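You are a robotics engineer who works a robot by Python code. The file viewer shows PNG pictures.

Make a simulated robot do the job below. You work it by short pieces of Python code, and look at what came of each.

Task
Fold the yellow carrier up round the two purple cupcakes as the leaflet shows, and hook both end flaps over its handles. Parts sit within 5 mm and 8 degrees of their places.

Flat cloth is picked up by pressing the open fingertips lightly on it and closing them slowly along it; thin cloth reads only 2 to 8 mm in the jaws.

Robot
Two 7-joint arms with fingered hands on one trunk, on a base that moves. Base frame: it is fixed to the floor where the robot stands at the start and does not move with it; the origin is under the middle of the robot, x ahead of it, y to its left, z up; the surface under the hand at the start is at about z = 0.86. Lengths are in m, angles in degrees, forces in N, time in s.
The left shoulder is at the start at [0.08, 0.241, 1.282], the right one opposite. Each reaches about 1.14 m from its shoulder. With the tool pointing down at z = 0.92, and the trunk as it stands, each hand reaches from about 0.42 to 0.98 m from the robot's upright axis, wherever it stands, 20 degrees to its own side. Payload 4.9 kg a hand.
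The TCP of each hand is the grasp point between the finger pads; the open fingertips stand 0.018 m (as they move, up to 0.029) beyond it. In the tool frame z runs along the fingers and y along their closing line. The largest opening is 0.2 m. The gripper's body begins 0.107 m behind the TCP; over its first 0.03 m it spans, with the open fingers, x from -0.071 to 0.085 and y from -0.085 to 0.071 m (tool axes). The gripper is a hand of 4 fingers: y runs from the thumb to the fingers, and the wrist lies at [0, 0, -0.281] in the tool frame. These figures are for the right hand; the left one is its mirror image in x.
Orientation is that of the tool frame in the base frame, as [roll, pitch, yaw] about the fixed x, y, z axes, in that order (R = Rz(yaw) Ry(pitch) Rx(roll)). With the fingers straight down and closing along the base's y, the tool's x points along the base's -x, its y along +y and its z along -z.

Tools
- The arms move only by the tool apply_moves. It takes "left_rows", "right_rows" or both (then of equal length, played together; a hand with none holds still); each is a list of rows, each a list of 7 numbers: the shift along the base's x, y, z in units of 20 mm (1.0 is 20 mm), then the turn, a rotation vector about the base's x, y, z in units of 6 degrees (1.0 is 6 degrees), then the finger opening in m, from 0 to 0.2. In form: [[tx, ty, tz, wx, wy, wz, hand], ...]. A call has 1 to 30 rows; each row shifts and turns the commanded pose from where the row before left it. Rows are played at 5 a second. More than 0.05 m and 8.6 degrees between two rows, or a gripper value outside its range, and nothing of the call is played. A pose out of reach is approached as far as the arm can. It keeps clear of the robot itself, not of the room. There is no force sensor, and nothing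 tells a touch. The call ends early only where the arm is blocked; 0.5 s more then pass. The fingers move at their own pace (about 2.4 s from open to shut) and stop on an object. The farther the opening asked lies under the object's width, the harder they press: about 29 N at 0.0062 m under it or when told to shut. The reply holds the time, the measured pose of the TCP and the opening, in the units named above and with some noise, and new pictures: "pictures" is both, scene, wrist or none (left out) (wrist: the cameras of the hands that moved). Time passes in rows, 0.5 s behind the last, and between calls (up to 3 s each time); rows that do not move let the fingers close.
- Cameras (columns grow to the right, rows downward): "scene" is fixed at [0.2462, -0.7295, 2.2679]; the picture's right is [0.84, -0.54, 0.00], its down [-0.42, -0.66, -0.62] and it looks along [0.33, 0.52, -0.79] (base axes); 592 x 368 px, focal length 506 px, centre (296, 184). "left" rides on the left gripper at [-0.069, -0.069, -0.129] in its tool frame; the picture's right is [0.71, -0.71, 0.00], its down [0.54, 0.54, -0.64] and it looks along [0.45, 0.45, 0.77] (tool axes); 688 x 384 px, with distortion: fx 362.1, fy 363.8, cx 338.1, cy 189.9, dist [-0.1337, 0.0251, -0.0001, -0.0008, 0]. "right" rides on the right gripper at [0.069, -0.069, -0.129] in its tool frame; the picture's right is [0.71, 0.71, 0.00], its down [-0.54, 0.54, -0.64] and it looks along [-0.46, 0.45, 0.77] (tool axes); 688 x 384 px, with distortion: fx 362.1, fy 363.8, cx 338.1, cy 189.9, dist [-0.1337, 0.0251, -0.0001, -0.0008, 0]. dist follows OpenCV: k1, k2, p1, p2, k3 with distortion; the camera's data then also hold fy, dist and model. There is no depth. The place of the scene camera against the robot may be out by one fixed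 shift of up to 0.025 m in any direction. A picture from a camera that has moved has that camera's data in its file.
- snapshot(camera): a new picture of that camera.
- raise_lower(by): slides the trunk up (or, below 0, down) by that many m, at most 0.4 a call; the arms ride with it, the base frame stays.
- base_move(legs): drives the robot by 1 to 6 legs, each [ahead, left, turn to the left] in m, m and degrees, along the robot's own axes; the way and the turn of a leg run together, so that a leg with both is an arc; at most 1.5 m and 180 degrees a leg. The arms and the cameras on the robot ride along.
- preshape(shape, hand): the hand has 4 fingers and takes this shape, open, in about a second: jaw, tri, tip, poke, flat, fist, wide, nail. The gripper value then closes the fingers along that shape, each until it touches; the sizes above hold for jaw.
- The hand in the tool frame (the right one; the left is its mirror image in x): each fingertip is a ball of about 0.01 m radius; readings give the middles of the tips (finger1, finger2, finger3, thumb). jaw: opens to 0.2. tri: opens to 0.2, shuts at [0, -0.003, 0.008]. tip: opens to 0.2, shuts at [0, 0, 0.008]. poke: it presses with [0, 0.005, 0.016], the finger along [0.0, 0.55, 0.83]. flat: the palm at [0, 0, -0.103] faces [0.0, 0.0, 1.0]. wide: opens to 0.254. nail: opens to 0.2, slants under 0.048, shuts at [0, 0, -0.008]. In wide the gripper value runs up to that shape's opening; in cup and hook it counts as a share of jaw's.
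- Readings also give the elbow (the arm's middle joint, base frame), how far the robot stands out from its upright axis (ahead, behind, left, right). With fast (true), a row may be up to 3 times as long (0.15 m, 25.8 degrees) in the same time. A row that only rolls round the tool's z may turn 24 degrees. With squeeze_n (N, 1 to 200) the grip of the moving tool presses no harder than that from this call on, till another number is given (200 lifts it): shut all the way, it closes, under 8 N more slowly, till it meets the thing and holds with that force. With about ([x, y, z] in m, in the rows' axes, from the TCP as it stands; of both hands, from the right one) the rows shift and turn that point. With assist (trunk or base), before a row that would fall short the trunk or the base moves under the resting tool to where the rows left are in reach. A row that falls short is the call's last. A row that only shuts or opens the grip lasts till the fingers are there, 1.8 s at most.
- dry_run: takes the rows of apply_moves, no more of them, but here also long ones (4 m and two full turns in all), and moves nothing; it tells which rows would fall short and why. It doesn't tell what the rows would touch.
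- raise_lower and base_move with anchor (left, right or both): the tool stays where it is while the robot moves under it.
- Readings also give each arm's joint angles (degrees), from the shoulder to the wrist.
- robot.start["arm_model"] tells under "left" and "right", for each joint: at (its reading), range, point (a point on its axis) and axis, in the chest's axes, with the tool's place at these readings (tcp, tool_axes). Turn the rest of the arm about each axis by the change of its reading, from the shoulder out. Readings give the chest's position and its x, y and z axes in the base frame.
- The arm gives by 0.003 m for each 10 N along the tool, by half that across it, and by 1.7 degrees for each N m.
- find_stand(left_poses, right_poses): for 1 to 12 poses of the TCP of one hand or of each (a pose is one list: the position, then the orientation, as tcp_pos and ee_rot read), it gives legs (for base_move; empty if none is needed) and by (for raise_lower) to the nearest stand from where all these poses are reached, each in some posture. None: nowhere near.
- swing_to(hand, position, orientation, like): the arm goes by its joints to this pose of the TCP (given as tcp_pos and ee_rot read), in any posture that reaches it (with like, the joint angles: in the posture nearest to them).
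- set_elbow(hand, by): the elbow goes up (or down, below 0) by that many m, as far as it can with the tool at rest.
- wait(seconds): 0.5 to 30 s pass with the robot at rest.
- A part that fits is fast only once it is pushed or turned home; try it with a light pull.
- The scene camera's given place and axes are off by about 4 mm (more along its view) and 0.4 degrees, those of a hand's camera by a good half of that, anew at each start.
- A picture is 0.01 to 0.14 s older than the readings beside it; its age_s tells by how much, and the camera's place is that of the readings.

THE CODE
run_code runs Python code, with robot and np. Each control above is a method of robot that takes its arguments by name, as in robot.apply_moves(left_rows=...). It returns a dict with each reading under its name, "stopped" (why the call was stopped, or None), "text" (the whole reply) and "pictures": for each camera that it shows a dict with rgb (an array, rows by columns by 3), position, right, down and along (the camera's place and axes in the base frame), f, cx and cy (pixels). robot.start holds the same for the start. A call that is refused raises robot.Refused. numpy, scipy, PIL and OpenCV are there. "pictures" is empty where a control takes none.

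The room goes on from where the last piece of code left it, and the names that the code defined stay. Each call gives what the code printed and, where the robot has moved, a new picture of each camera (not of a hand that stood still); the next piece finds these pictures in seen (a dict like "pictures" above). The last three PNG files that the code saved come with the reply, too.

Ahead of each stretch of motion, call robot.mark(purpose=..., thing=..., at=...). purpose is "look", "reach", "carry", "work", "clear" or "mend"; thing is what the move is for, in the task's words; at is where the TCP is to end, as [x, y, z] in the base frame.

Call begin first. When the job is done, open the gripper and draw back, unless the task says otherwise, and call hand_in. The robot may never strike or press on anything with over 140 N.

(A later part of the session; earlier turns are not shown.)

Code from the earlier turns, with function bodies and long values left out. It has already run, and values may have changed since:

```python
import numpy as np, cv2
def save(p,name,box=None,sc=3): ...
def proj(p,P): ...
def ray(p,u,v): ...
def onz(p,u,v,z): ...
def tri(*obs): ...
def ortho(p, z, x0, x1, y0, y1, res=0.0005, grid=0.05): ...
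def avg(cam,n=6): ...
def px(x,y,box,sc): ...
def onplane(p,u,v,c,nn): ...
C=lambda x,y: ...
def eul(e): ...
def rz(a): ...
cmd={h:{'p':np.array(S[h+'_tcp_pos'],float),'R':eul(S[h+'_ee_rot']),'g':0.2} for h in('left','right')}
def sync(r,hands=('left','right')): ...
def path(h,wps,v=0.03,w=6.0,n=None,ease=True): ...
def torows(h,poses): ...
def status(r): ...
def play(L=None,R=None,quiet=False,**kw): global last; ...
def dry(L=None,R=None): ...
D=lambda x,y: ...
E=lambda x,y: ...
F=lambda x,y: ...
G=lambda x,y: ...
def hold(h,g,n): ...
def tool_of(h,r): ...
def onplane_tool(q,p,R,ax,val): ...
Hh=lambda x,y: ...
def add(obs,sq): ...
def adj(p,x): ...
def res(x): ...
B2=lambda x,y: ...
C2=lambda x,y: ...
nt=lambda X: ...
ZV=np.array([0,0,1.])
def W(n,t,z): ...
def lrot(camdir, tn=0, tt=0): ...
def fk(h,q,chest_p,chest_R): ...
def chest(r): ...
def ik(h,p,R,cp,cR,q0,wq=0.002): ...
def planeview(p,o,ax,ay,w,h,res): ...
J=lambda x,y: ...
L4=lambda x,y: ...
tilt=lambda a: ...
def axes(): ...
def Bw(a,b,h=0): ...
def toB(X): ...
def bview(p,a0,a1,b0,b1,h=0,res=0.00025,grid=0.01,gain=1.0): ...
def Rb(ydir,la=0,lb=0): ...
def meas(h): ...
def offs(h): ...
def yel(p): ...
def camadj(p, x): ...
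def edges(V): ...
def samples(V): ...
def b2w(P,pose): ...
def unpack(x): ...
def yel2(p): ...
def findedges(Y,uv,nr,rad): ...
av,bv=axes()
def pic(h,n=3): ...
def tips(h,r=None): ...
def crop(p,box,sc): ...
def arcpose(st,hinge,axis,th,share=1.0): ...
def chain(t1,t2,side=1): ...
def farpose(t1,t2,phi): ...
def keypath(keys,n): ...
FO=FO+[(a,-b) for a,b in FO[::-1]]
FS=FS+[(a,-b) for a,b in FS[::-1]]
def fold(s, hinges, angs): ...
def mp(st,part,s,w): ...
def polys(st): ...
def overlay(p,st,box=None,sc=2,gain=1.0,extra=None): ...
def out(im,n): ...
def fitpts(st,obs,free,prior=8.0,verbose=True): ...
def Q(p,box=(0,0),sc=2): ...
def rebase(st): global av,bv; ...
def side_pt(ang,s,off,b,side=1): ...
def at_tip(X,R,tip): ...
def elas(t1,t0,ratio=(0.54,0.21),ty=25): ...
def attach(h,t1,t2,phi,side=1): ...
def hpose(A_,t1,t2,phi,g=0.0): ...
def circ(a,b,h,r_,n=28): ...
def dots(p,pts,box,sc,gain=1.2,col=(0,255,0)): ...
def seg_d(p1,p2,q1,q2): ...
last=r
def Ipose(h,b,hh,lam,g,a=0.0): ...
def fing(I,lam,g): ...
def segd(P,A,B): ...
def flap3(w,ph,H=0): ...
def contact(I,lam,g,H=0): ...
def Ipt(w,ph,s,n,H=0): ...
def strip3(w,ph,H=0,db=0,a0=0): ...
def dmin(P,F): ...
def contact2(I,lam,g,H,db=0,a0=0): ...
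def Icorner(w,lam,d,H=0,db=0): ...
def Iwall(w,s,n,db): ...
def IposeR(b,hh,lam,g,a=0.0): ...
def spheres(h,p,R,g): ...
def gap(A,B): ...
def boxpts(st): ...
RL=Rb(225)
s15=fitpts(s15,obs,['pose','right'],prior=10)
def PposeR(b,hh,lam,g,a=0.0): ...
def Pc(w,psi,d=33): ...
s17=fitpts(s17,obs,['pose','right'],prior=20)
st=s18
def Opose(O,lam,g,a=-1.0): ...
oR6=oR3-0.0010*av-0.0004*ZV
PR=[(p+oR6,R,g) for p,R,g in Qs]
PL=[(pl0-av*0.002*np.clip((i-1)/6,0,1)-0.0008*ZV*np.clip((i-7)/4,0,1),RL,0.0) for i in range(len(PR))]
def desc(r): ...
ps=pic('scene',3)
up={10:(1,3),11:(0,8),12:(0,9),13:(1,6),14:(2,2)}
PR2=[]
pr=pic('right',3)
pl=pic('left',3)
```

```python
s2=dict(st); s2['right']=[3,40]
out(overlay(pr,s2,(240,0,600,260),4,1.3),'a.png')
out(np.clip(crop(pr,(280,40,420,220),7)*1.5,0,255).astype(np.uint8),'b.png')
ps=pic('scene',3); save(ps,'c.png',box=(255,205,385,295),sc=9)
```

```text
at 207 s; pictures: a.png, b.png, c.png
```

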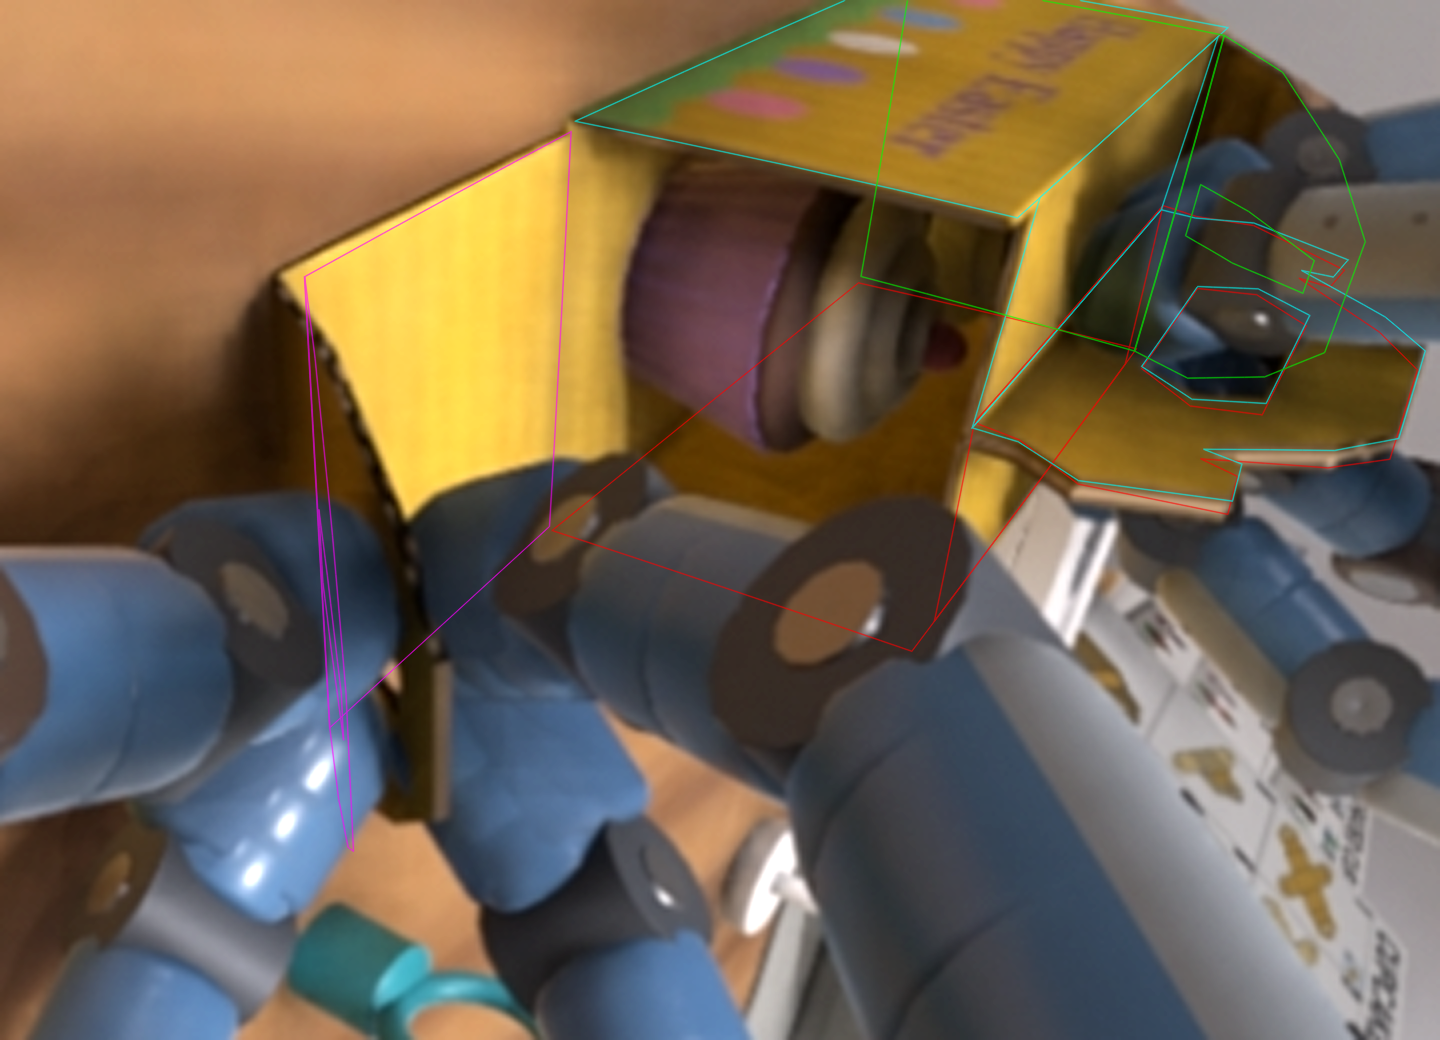

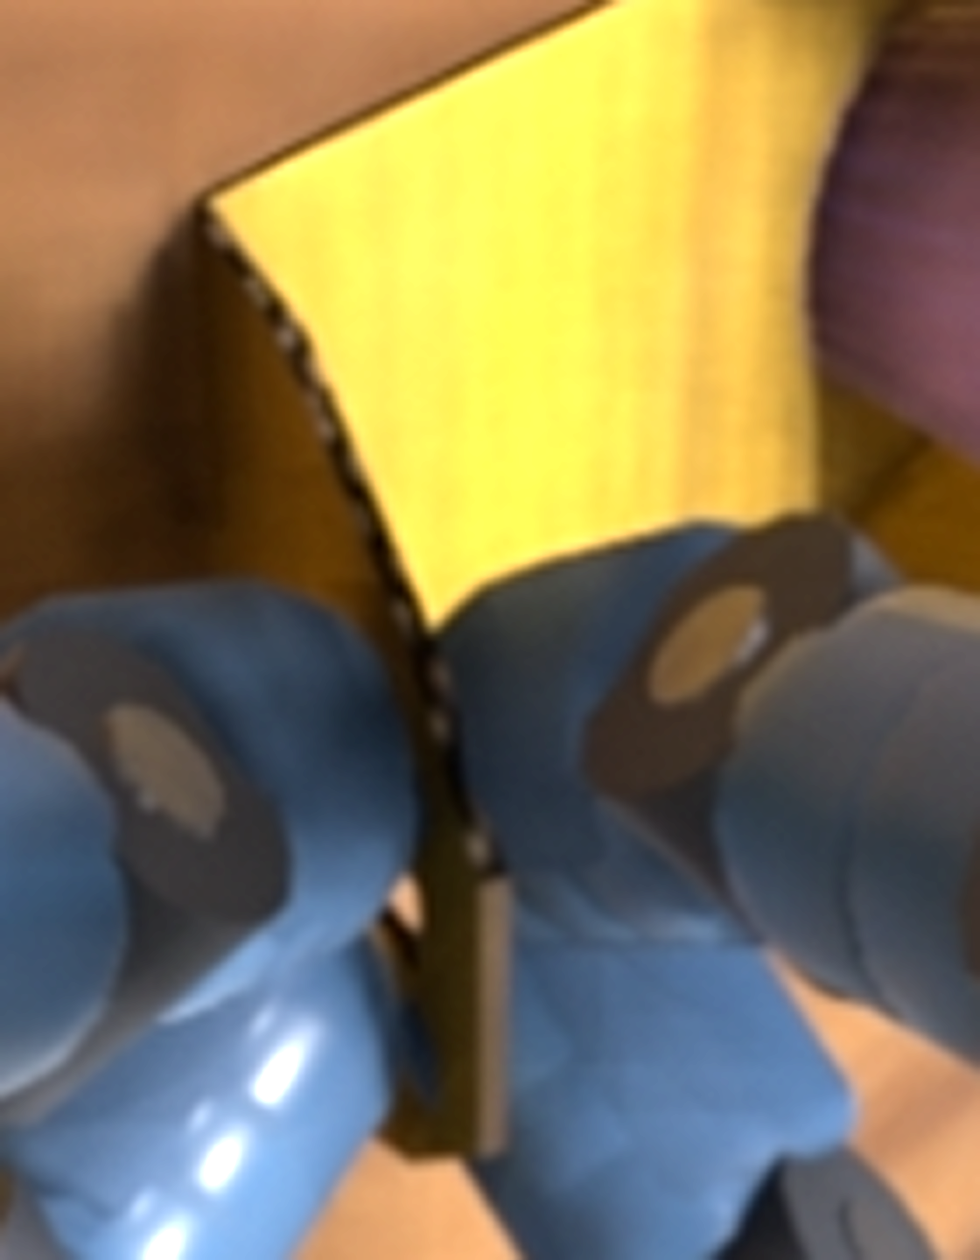

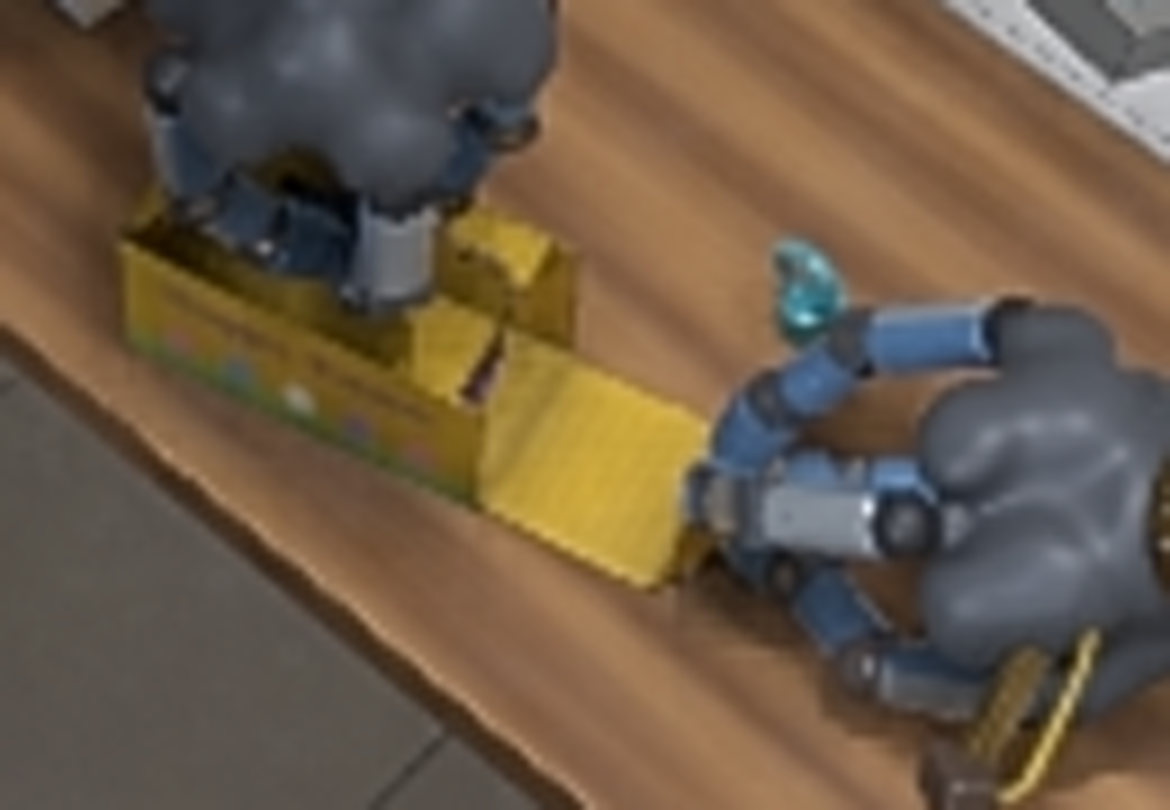

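```python
import linecache
ks=[k for k in linecache.cache.keys() if not k.startswith('/usr') and 'site-packages' not in k and not k.startswith('<frozen')]
print(len(ks), ks[:3], ks[-3:])
print(play.__code__.co_filename, Icorner.__code__.co_filename, Iwall.__code__.co_filename, Opose.__code__.co_filename)
```

```text
125 ['code0', 'code1', 'code2'] ['code122', 'code123', 'code124']
code6 code80 code85 code118
at 207 s; pictures: none, as the robot has not moved
```

```python
PR=[]
for b,hh,lam,g in [(154.8,28.5,53,.016),(156.5,33,52.5,.026),(159.5,38.5,52,.03),(162,42.5,52,.03)]:
    q=PposeR(b,hh,lam,g,-0.5); PR.append((q[0]+oR6,q[1],g))
    S=spheres('right',*q); print(round((S[:,2]-S[:,3]).min()*1000-860.6),end=' ')
robot.mark(purpose="mend",thing="right end flap: let go of the caught flap",at=PR[-1][0].tolist())
r=play(R=PR,squeeze_n=20)
print(np.round(tips('right')*1000,1))
pR=pic('right',3);pL=pic('left',3)
out(overlay(pR,dict(st,right=[8,47]),(200,0,600,260),4,1.3),'r1.png')
out(overlay(pL,dict(st,right=[8,47]),(250,200,430,360),7,1.6),'l1.png')
```

```text
9 11 16 20 t 207.8 stopped None
left [0.6954, -0.0037, 0.9451] [-179.5, 0.1, -17.4] g 0.0084 err mm [ 0.6 -1.1  2.3] deg [ 0.5 -0.1 -0.1] J [25.6, 83.1, -100.2, 107.2, 79.8, -82.6, -50.0] elb [0.4334, 0.3169, 1.2901]
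right [0.7743, -0.1487, 0.91] [138.2, -34.1, 175.7] g 0.0301 err mm [1.2 1.6 0.4] deg [-0.3  0.3 -0.2] J [71.4, 54.3, -94.4, 101.5, 101.6, -70.2, -23.8] elb [0.6128, -0.6685, 1.0874]
[[ -16.2 -149.3   56. ]
 [  15.6 -150.5   55.7]
 [  16.5 -171.2   29. ]
 [ -18.7 -172.5   27.5]]
at 208 s; pictures: scene, right, r1.png, l1.png
```

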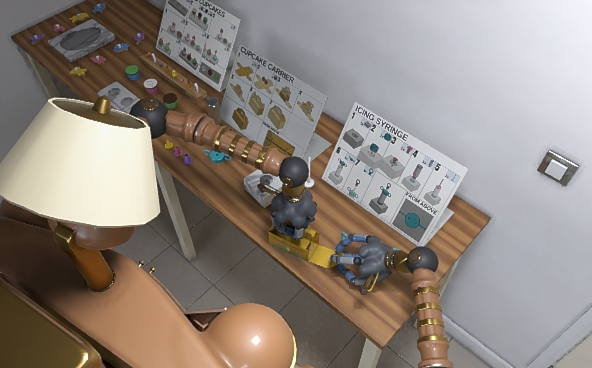

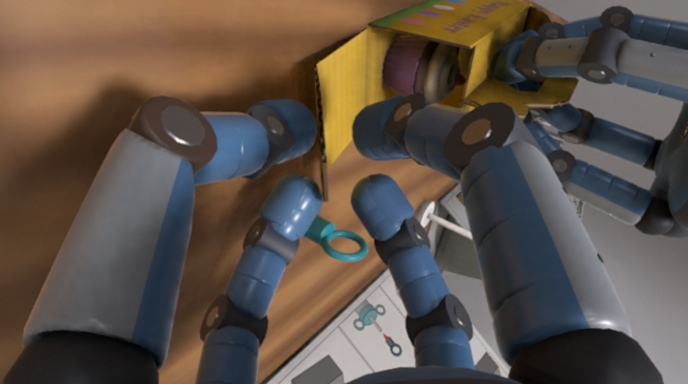

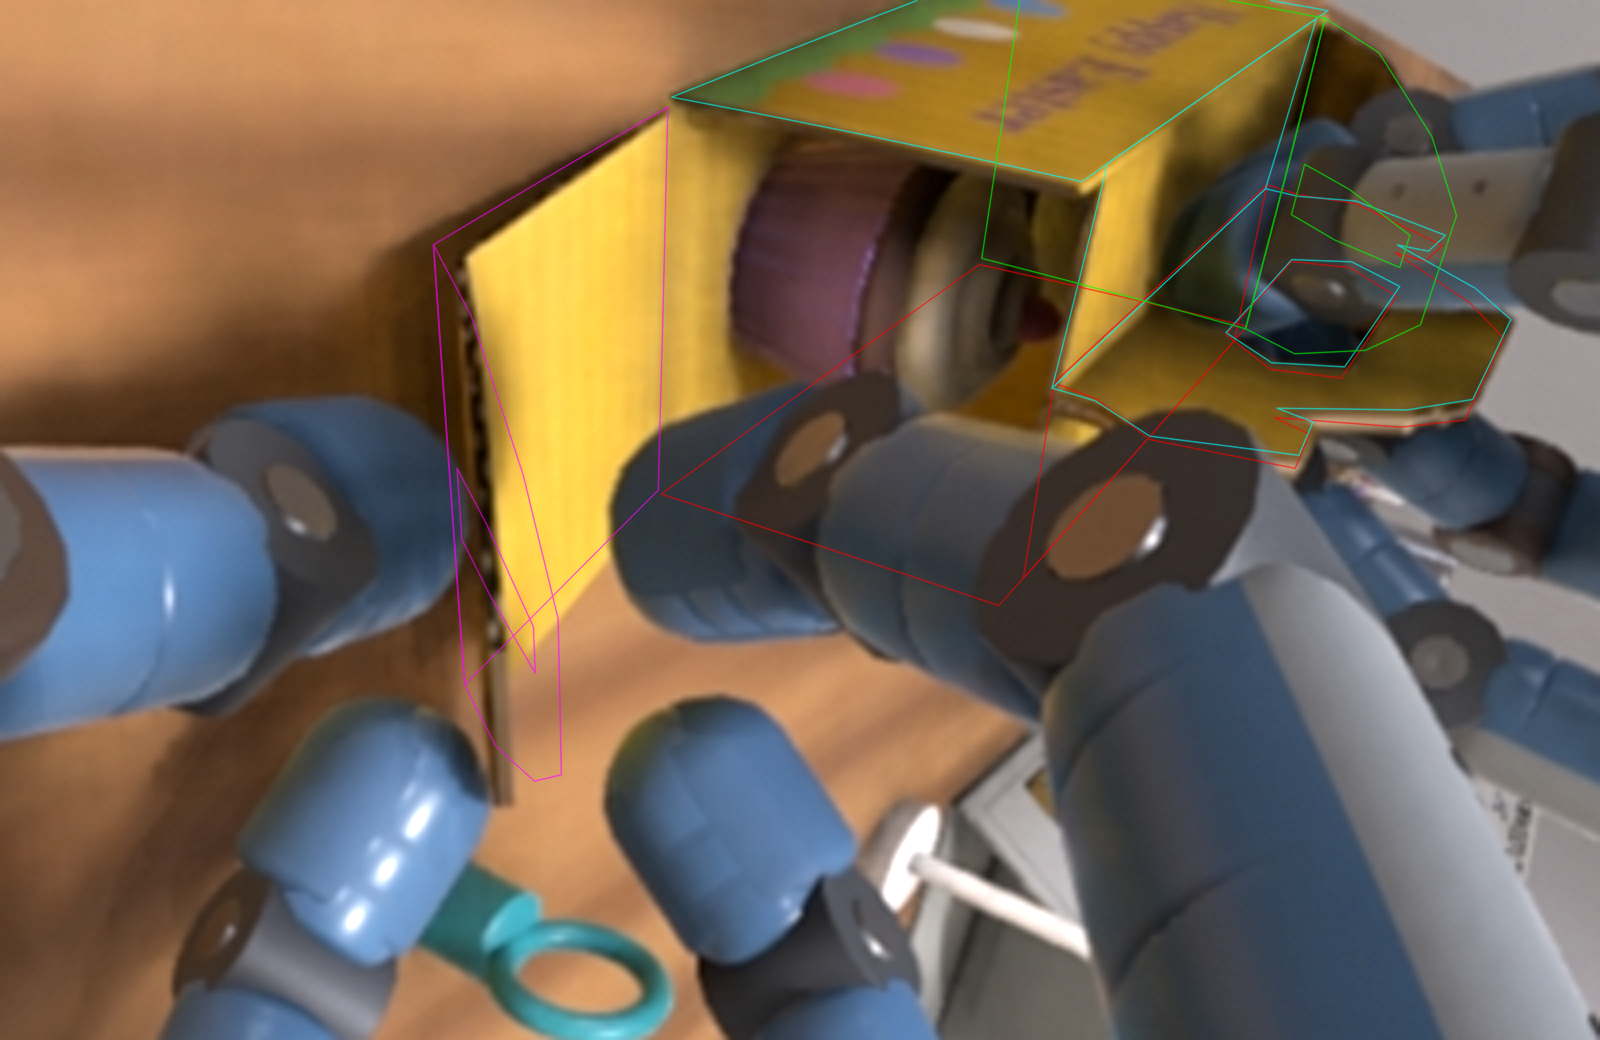

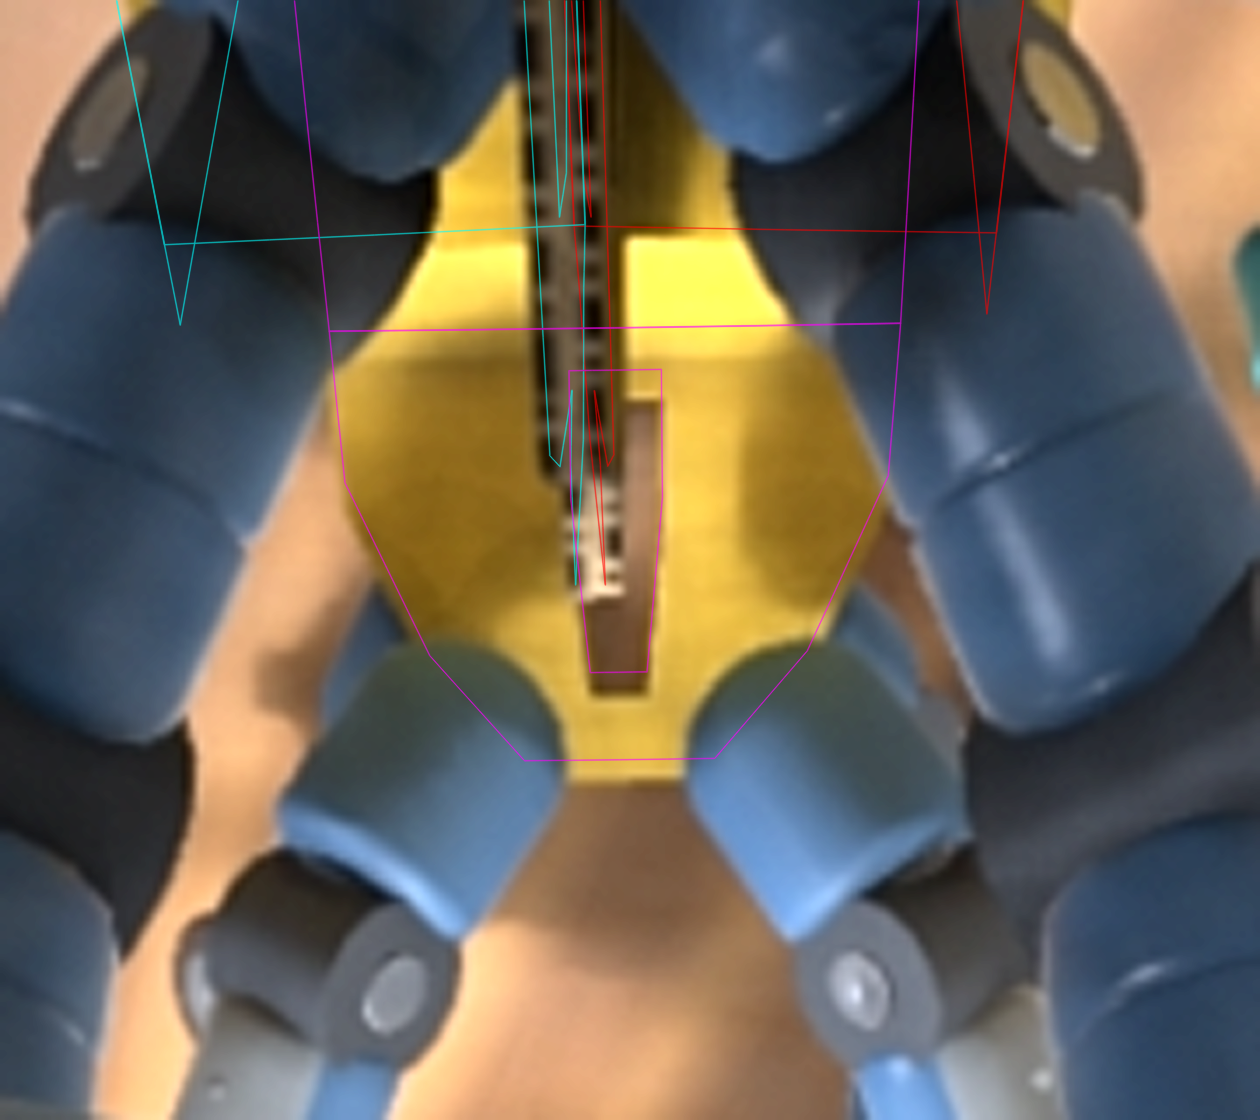

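```python
import copy
print(FO,FS)
qR=Q(pR,(200,0),4); qL=Q(pL,(250,200),7)
obs=[(qR(466,259),'right',137,-34.2),(qR(502,804),'right',186.9,11),(qR(668,112),'right',71,-34.2),(qR(1082,188),'near',102,-70),(qR(1053,390),'near',137,-60),
(qL(620,358),'right',137,0),(qL(619,694),'right',177,0),(qL(622,781),'right',186.9,0),(qL(600,596),'far',192.7,-20.1)][:8]
s20=fitpts(dict(copy.deepcopy(st),right=[14,23]),obs,['right','pose'])
out(overlay(pR,s20,(200,0,600,260),4,1.3),'r1.png')
out(overlay(pL,s20,(250,200,430,360),7,1.6),'l1.png')
q0=Q(pr,(240,0),4)
obs=[(q0(277,274),'right',137,-34.2),(q0(440,660),'right',186.9,-11),(q0(440,818),'right',186.9,11),(q0(570,126),'right',71,-34.2),(q0(1015,222),'near',102,-70)]
s21=fitpts(dict(copy.deepcopy(s20),right=[0,55]),obs,['right','pose'])
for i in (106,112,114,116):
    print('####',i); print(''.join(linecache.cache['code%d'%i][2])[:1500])
```

```text
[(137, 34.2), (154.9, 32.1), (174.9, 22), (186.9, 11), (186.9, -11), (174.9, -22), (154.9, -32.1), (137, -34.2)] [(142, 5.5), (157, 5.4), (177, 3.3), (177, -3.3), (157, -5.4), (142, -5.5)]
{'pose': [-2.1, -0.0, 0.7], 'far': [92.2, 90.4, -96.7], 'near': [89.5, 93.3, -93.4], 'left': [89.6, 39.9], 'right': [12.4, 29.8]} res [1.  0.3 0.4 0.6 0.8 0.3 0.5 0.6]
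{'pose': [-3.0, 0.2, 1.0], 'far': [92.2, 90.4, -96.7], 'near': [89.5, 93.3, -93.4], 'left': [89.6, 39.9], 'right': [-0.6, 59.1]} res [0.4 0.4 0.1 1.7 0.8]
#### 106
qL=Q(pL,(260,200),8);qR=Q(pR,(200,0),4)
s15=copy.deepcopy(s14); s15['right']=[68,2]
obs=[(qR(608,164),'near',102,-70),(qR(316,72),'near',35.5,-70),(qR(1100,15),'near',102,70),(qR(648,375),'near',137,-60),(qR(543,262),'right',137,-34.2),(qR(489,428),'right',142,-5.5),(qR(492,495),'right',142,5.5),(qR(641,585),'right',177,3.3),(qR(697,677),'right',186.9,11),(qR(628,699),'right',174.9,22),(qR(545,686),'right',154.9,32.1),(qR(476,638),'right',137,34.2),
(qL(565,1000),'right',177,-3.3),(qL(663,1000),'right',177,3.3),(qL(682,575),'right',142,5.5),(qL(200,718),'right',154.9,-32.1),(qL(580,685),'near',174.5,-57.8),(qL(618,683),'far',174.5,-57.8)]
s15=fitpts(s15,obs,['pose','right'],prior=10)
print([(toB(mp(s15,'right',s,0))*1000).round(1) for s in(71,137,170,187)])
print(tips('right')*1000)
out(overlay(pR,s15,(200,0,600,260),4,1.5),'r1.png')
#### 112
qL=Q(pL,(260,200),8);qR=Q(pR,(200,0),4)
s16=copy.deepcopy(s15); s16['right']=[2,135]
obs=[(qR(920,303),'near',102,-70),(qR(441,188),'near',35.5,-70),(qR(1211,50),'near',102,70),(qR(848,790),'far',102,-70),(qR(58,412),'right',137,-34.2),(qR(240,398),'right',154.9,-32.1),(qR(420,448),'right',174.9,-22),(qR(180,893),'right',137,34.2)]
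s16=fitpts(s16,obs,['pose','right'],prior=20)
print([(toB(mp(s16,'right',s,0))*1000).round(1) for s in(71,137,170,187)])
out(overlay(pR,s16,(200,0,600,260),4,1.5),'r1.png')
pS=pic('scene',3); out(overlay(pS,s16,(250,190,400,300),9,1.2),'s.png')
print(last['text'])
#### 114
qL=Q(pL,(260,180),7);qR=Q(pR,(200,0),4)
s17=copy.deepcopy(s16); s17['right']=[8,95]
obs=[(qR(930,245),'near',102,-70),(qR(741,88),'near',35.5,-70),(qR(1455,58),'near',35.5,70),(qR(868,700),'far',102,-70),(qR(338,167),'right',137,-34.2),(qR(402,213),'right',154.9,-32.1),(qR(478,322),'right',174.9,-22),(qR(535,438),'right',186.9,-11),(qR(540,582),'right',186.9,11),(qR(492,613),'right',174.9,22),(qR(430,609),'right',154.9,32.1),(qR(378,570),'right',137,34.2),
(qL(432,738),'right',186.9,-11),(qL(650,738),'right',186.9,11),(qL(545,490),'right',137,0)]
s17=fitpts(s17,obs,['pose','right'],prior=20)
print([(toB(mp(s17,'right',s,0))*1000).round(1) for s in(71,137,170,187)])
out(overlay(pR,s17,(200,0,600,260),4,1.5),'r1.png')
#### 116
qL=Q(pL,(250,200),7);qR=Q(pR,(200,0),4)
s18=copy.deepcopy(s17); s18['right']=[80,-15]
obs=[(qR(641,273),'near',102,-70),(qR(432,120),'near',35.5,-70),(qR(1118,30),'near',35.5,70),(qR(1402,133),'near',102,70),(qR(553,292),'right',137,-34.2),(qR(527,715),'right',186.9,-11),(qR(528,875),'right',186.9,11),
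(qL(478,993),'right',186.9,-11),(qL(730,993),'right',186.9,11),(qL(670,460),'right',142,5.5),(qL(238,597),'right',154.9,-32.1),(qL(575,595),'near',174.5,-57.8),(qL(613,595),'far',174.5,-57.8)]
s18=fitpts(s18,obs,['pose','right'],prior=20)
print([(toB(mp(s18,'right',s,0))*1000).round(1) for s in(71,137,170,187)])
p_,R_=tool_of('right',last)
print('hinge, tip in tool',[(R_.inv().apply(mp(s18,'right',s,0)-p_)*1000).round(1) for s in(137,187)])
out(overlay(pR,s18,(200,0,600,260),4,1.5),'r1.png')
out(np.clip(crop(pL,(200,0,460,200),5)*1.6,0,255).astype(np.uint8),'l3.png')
at 208 s; pictures: r1.png, l1.png
```

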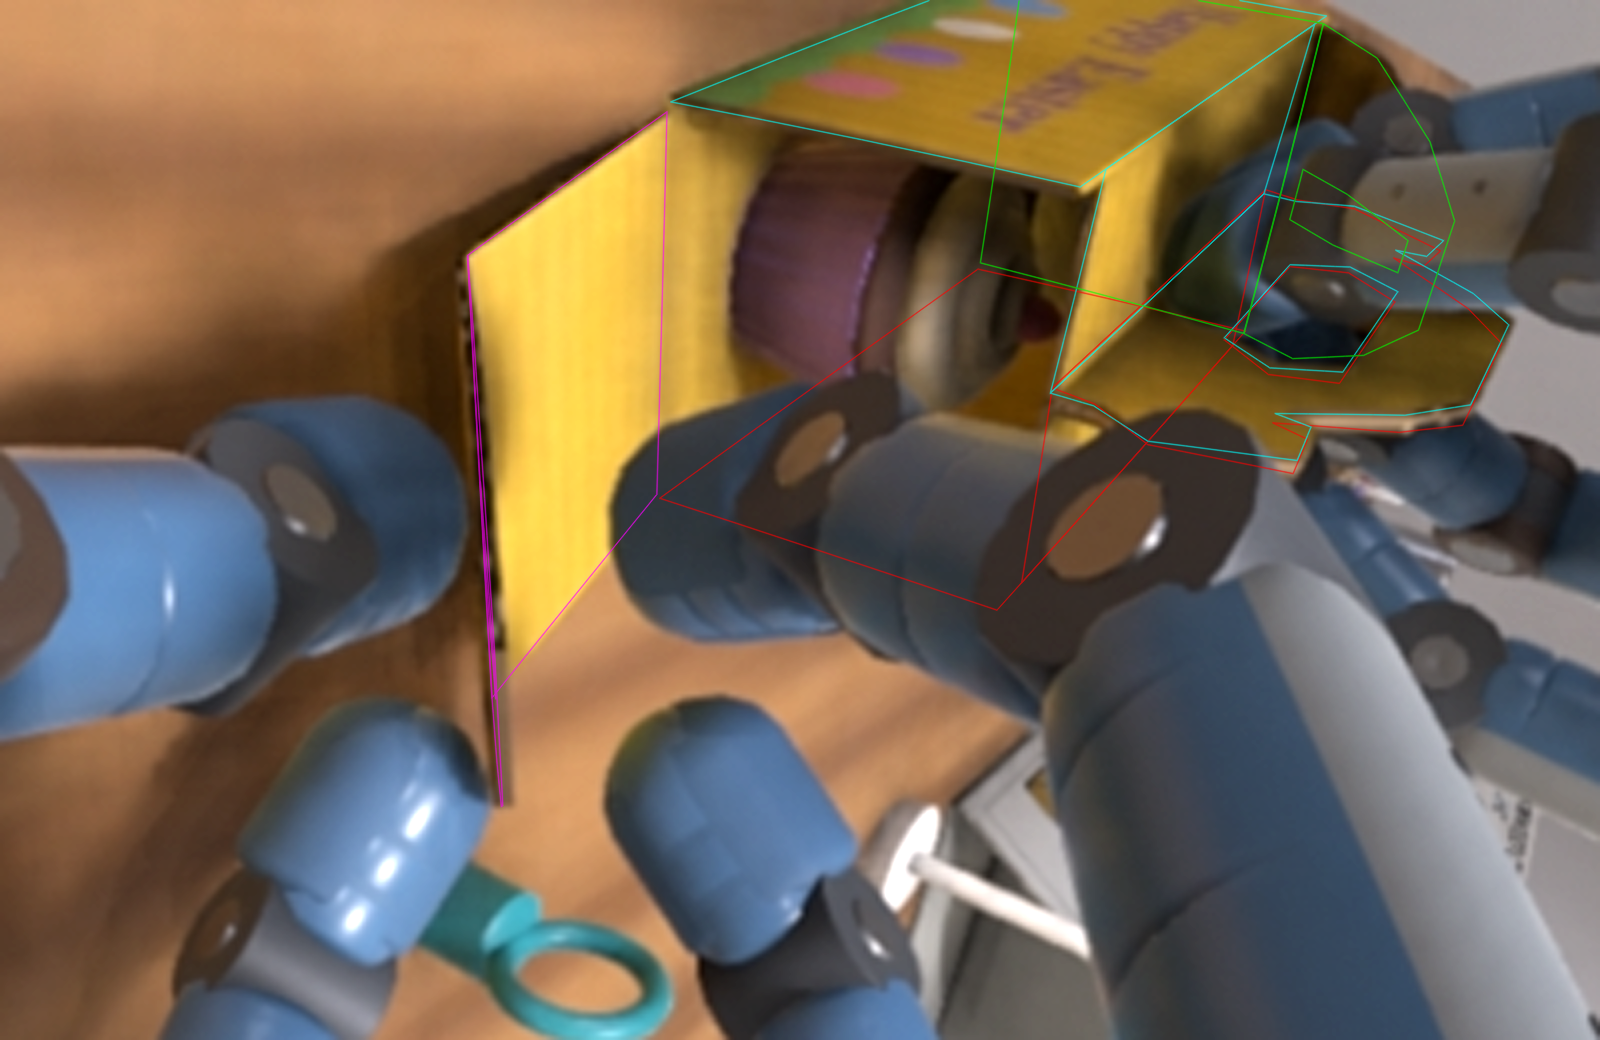

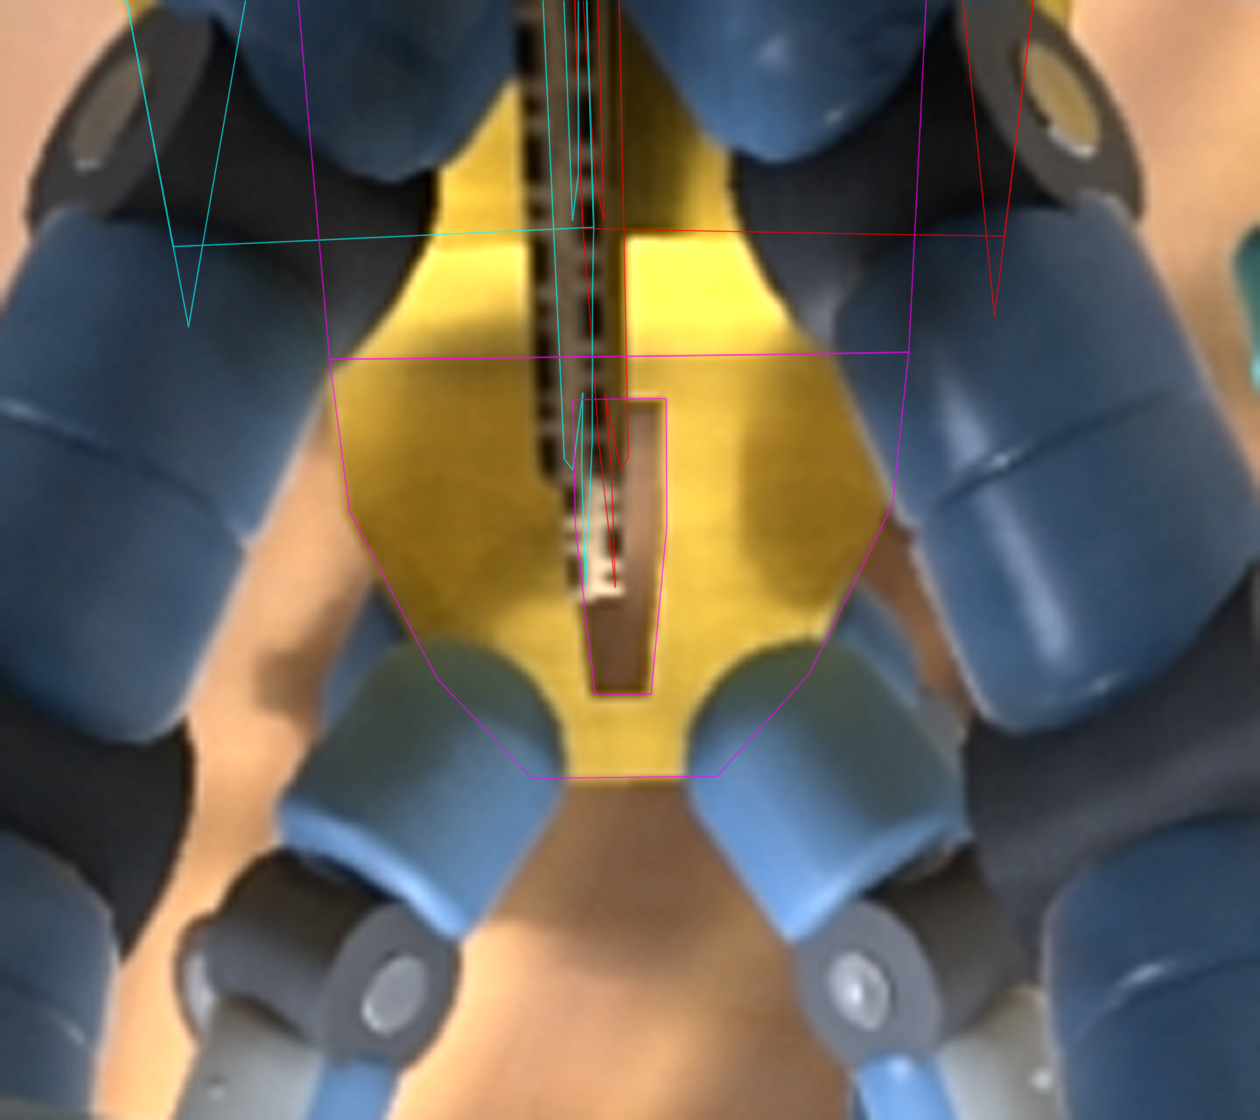

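```python
st=s20
print(s15['right'],s17['right'])
SL=spheres('left',np.array(last['left_tcp_pos']),RL,0.006)
rows=[(*Pc(12.4,43.5,35),50,0.02),(*Pc(12.4,42.5,33),48,0.0),(*Pc(12.4,42.5,33),48,0.0)]
for w,psi in[(11.8,45.5),(10.5,51.5),(9,59),(7.3,66.5),(5.6,74),(4.2,81),(3.2,86),(2.7,88.5)]:
    rows.append((*Pc(w,psi,33),90-psi,0.0))
PR=[]
for b,hh,lam,g in rows:
    q=PposeR(b,hh,lam,g,-0.5); PR.append((q[0]+oR6-0.0007*bv,q[1],g)); S=spheres('right',q[0],q[1],max(g,0.006))
    print(round(b,1),round(hh,1),lam,'hands',round(gap(SL,S)*1000,1),'low',round((S[:,2]-S[:,3]).min()*1000-860.6))
r=dry(None,PR)
if r['text'].startswith('every row'):
    robot.mark(purpose="work",thing="right end flap: crease it",at=PR[-1][0].tolist())
    r=play(R=PR,squeeze_n=12)
    print(np.round(tips('right')*1000,1))
    pR=pic('right',3);pL=pic('left',3)
    out(overlay(pR,dict(st,right=[3,83]),(200,0,600,260),4,1.5),'r1.png')
    out(overlay(pL,dict(st,right=[3,83]),(250,200,430,360),7,1.6),'l1.png')
```

```text
[69.44040752238674, 13.083544648228665] [10.981055613674581, 98.5178284016206]
161.0 37.4 50 hands 106.5 low 18
160.0 35.6 48 hands 109.0 low 20
160.0 35.6 48 hands 109.0 low 20
158.9 36.1 44.5 hands 106.1 low 21
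156.6 37.0 38.5 hands 98.4 low 23
153.4 37.7 31 hands 86.5 low 24
149.8 37.7 23.5 hands 74.5 low 26
146.0 37.3 16 hands 56.3 low 26
142.2 36.5 9 hands 35.2 low 27
139.4 35.7 4 hands 20.3 low 27
138.0 35.2 1.5 hands 12.9 low 26
every row is in reach
right fingertips at the last pose, as now bent (base frame): [[0.738, -0.116, 0.898], [0.767, -0.1, 0.898], [0.784, -0.131, 0.897], [0.753, -0.147, 0.897]]
t 210.7 stopped None
left [0.6956, -0.004, 0.945] [-179.7, 0.0, -17.4] g 0.0092 err mm [ 0.8 -1.4  2.2] deg [ 0.3 -0.1 -0.1] J [25.7, 83.3, -100.0, 107.4, 80.0, -82.7, -49.9] elb [0.4338, 0.3154, 1.2867]
right [0.7597, -0.1247, 0.9062] [179.2, -0.9, 162.7] g 0.0039 err mm [ 0.3 -0.4  0.8] deg [-0.3 -0.1 -0. ] J [44.7, 76.6, -101.1, 112.3, 73.6, -84.0, 22.5] elb [0.7595, -0.5413, 1.2381]
[[  -9.2 -129.7   36.1]
 [   6.8 -128.8   36.6]
 [   6.3 -145.9   35.6]
 [  -9.1 -146.1   35.7]]
at 211 s; pictures: scene, right, r1.png, l1.png
```

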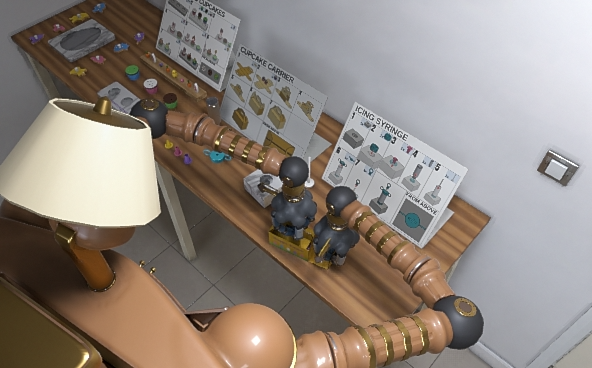

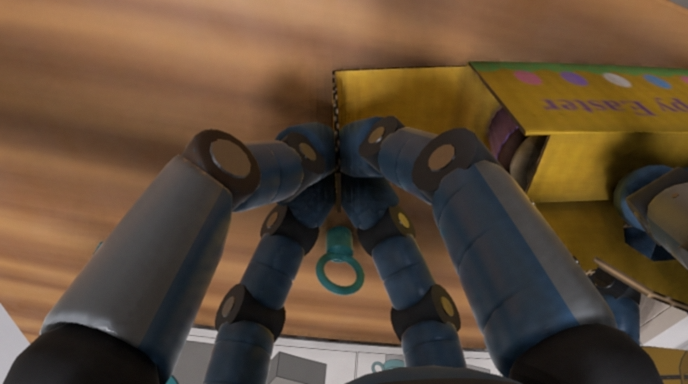

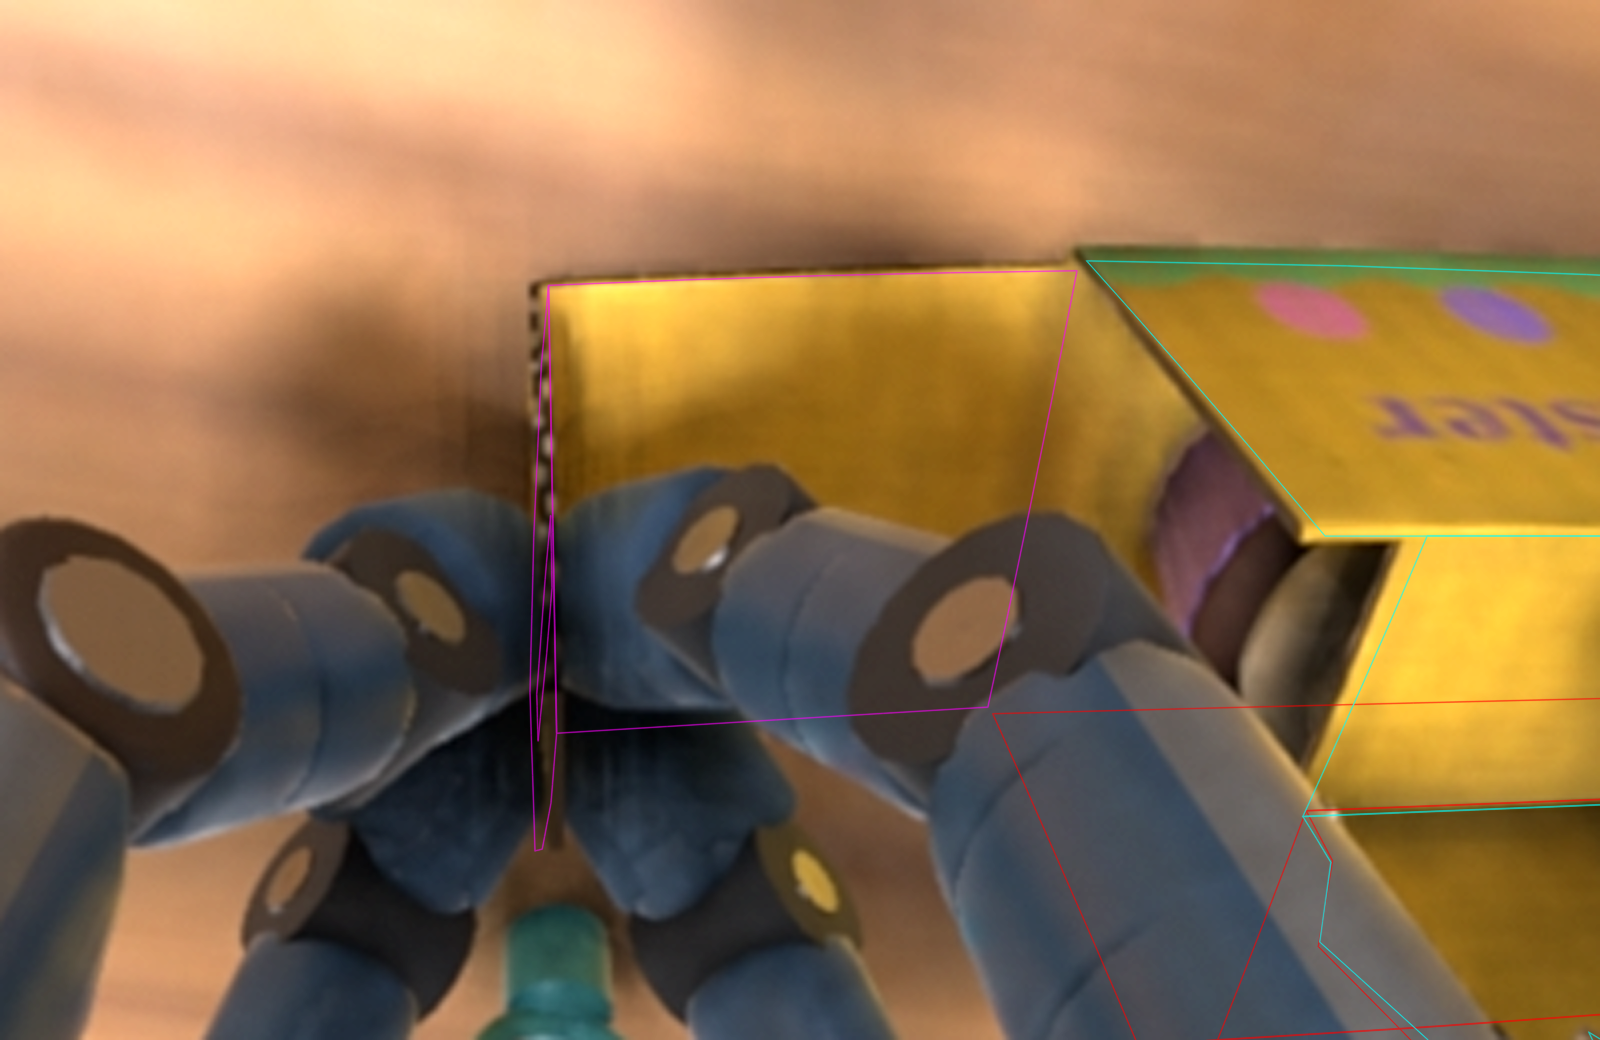

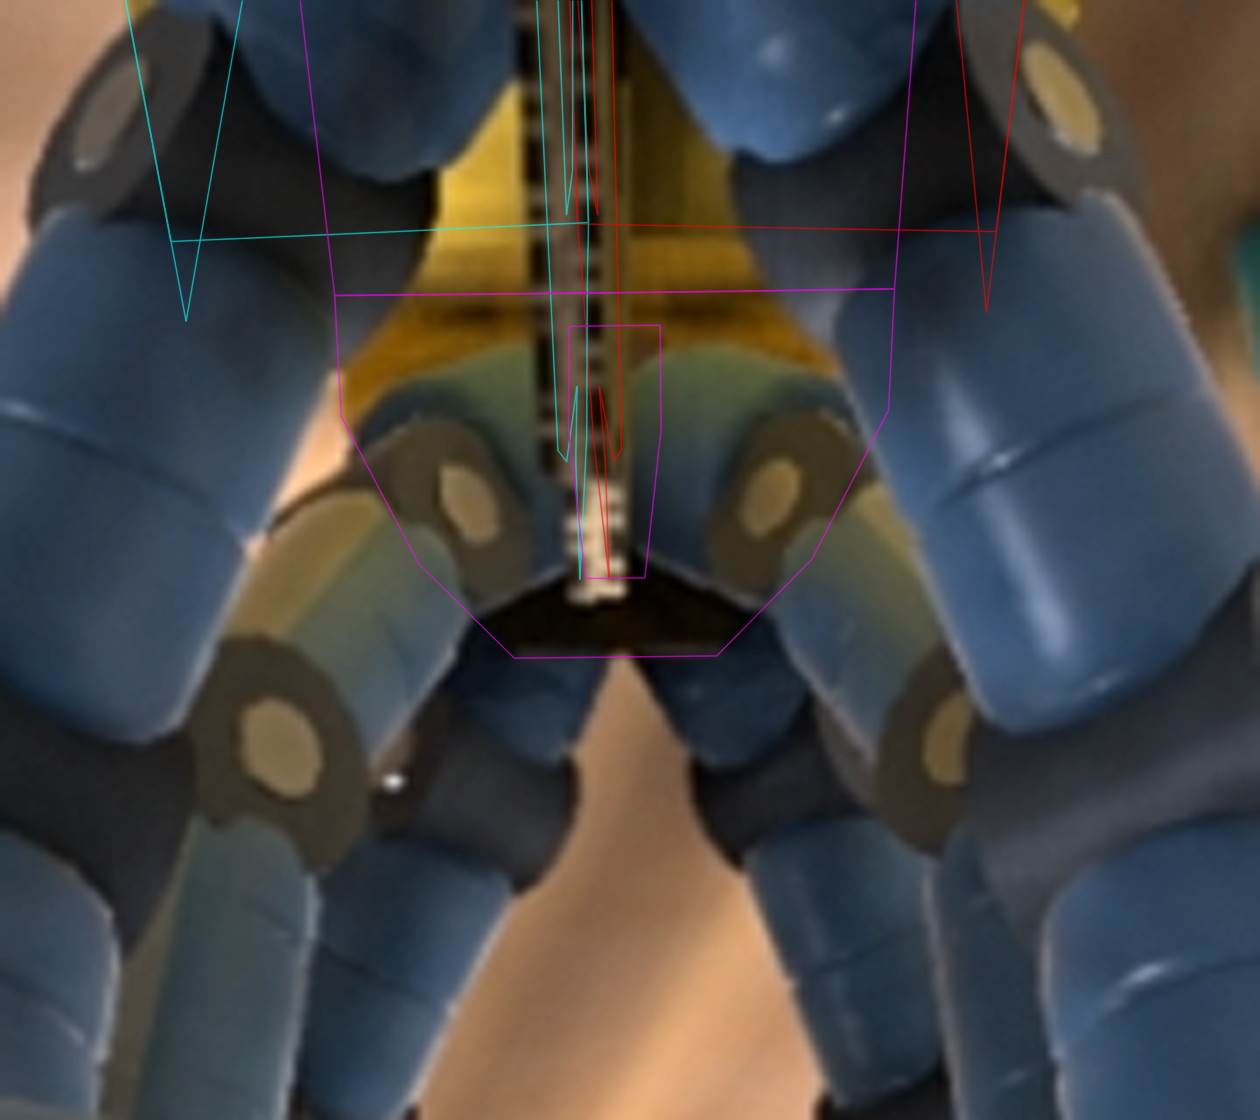

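```python
oR7=oR6-0.0007*bv
Qs=[PposeR(b,hh,lam,g,-0.5) for b,hh,lam,g in [(138.2,35.6,1.8,.018),(141,38,6.5,.03),(146.5,44.5,14,.03),(154,55,22,.03),(163,65,30,.03),(175,70,38,.026),(188,66,46,.018),(195,54,53.5,.010)]]
Qs+=[IposeR(-b,hh,lam,.004,-0.5) for b,hh,lam in [(191,48,60),(187,40.5,64),(180,37.5,65),(171,37,65),(161,37,65),(153,37,65),(148.5,37,65),(147,37,65)]]
ups=[0]*8+[2,7,15,25,35,42,45,46]
pl0=cmd['left']['p'].copy()
PL=[(pl0+ZV*u/1000+av*0.002*min(u/7,1),RL,0.0) for u in ups]
PR=[(p+oR7,R,g) for p,R,g in Qs]
for i,(q,u) in enumerate(zip(Qs,ups)):
    S=spheres('right',q[0],q[1],max(q[2],0.005)); H=max(u-3.5,0); gs=[]
    for w,ph in[(12,51),(8,42),(16,58)]:
        s=copy.deepcopy(st); s['right']=[w,ph]; s['pose']=list(st['pose'][:3])+[H]
        gs.append(round(gap(S,boxpts(s))*1000,1))
    print(i,(toB(q[0])*1000).round(),'hands',round(gap(spheres('left',*PL[i]),S)*1000),'flap',gs,'low',round((S[:,2]-S[:,3]).min()*1000-860.6))
r=dry(PL,PR)
```

```text
0 [  -0. -138.   44.] hands 14 flap [np.float64(-6.2), np.float64(-4.4), np.float64(2.6)] low 27
1 [  -0. -142.   46.] hands 28 flap [np.float64(0.3), np.float64(-6.8), np.float64(8.7)] low 28
2 [  -0. -148.   52.] hands 51 flap [np.float64(1.4), np.float64(-11.0), np.float64(4.1)] low 32
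3 [  -1. -157.   62.] hands 70 flap [np.float64(3.7), np.float64(-5.1), np.float64(-2.5)] low 40
4 [  -0. -167.   72.] hands 87 flap [np.float64(9.0), np.float64(3.7), np.float64(-0.8)] low 48
5 [  -0. -180.   76.] hands 104 flap [np.float64(12.1), np.float64(12.7), np.float64(9.5)] low 51
6 [  -0. -194.   72.] hands 124 flap [np.float64(16.0), np.float64(19.0), np.float64(20.7)] low 48
7 [  -1. -201.   59.] hands 140 flap [np.float64(19.3), np.float64(14.2), np.float64(28.9)] low 35
8 [  -0. -202.   45.] hands 149 flap [np.float64(22.2), np.float64(10.9), np.float64(34.2)] low 20
9 [  -0. -198.   36.] hands 151 flap [np.float64(23.2), np.float64(9.0), np.float64(33.6)] low 10
10 [  -1. -191.   33.] hands 149 flap [np.float64(22.2), np.float64(9.5), np.float64(29.8)] low 7
11 [  -0. -182.   33.] hands 145 flap [np.float64(17.5), np.float64(5.9), np.float64(24.0)] low 6
12 [  -0. -172.   33.] hands 140 flap [np.float64(13.0), np.float64(1.9), np.float64(17.2)] low 6
13 [  -1. -164.   33.] hands 136 flap [np.float64(10.0), np.float64(0.8), np.float64(14.5)] low 6
14 [  -0. -159.   33.] hands 133 flap [np.float64(8.3), np.float64(0.0), np.float64(11.7)] low 6
15 [  -1. -158.   33.] hands 132 flap [np.float64(7.6), np.float64(-0.7), np.float64(10.6)] low 6
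every row is in reach
left fingertips at the last pose, as now bent (base frame): [[0.685, 0.001, 0.982], [0.693, -0.014, 0.982], [0.707, -0.005, 0.981], [0.7, 0.008, 0.981]]
right fingertips at the last pose, as now bent (base frame): [[0.758, -0.135, 0.9], [0.772, -0.128, 0.901], [0.775, -0.133, 0.885], [0.762, -0.141, 0.885]]
at 211 s; pictures: scene
```

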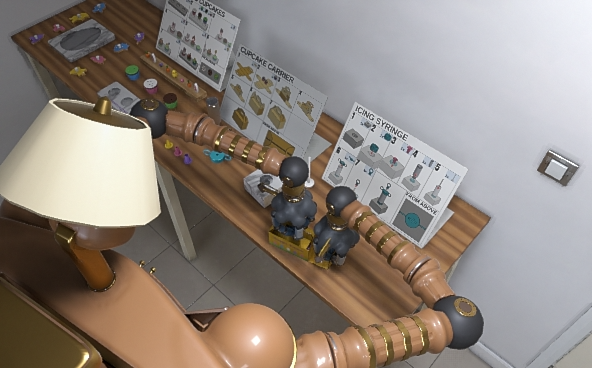

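```python
robot.mark(purpose="reach",thing="right end wall of the yellow carrier (carrier lifted by its handles)",at=PR[-1][0].tolist())
r=play(L=PL,R=PR,squeeze_n=20)
print(np.round(tips('right')*1000,1));print(np.round(tips('left')*1000,1))
pR=pic('right',3);pL=pic('left',3);pS=pic('scene',3)
s=copy.deepcopy(st); s['right']=[12,51]; s['pose']=list(st['pose'][:3])+[42.5]
out(overlay(pR,s,(260,0,660,260),4,1.5),'r1.png')
out(overlay(pL,s,(250,200,430,360),7,1.6),'l1.png')
save(pL,'l2.png',sc=2)
```

```text
t 214.4 stopped None
left [0.6972, -0.0021, 0.9882] [-179.8, 0.2, -17.4] g 0.0091 err mm [ 0.6 -0.5 -0.6] deg [ 0.3  0.1 -0.1] J [26.0, 85.3, -96.9, 108.2, 83.2, -85.0, -50.3] elb [0.4343, 0.3183, 1.3148]
right [0.7697, -0.1425, 0.895] [123.7, -40.0, -175.3] g 0.0048 err mm [ 1.2 -0.8  0.1] deg [-0.2  0.1  0.1] J [73.1, 46.8, -93.4, 93.7, 110.0, -72.4, -36.2] elb [0.5794, -0.6498, 1.0462]
[[ -10.5 -148.7   37.3]
 [   7.5 -148.    36.2]
 [   7.5 -155.2   20.9]
 [ -10.9 -156.7   20.8]]
[[ -8.2   6.3 120.1]
 [ -8.9 -10.3 119.6]
 [  8.6  -9.1 118.2]
 [  7.2   6.  118.5]]
at 214 s; pictures: scene, right, left, r1.png, l1.png, l2.png
```

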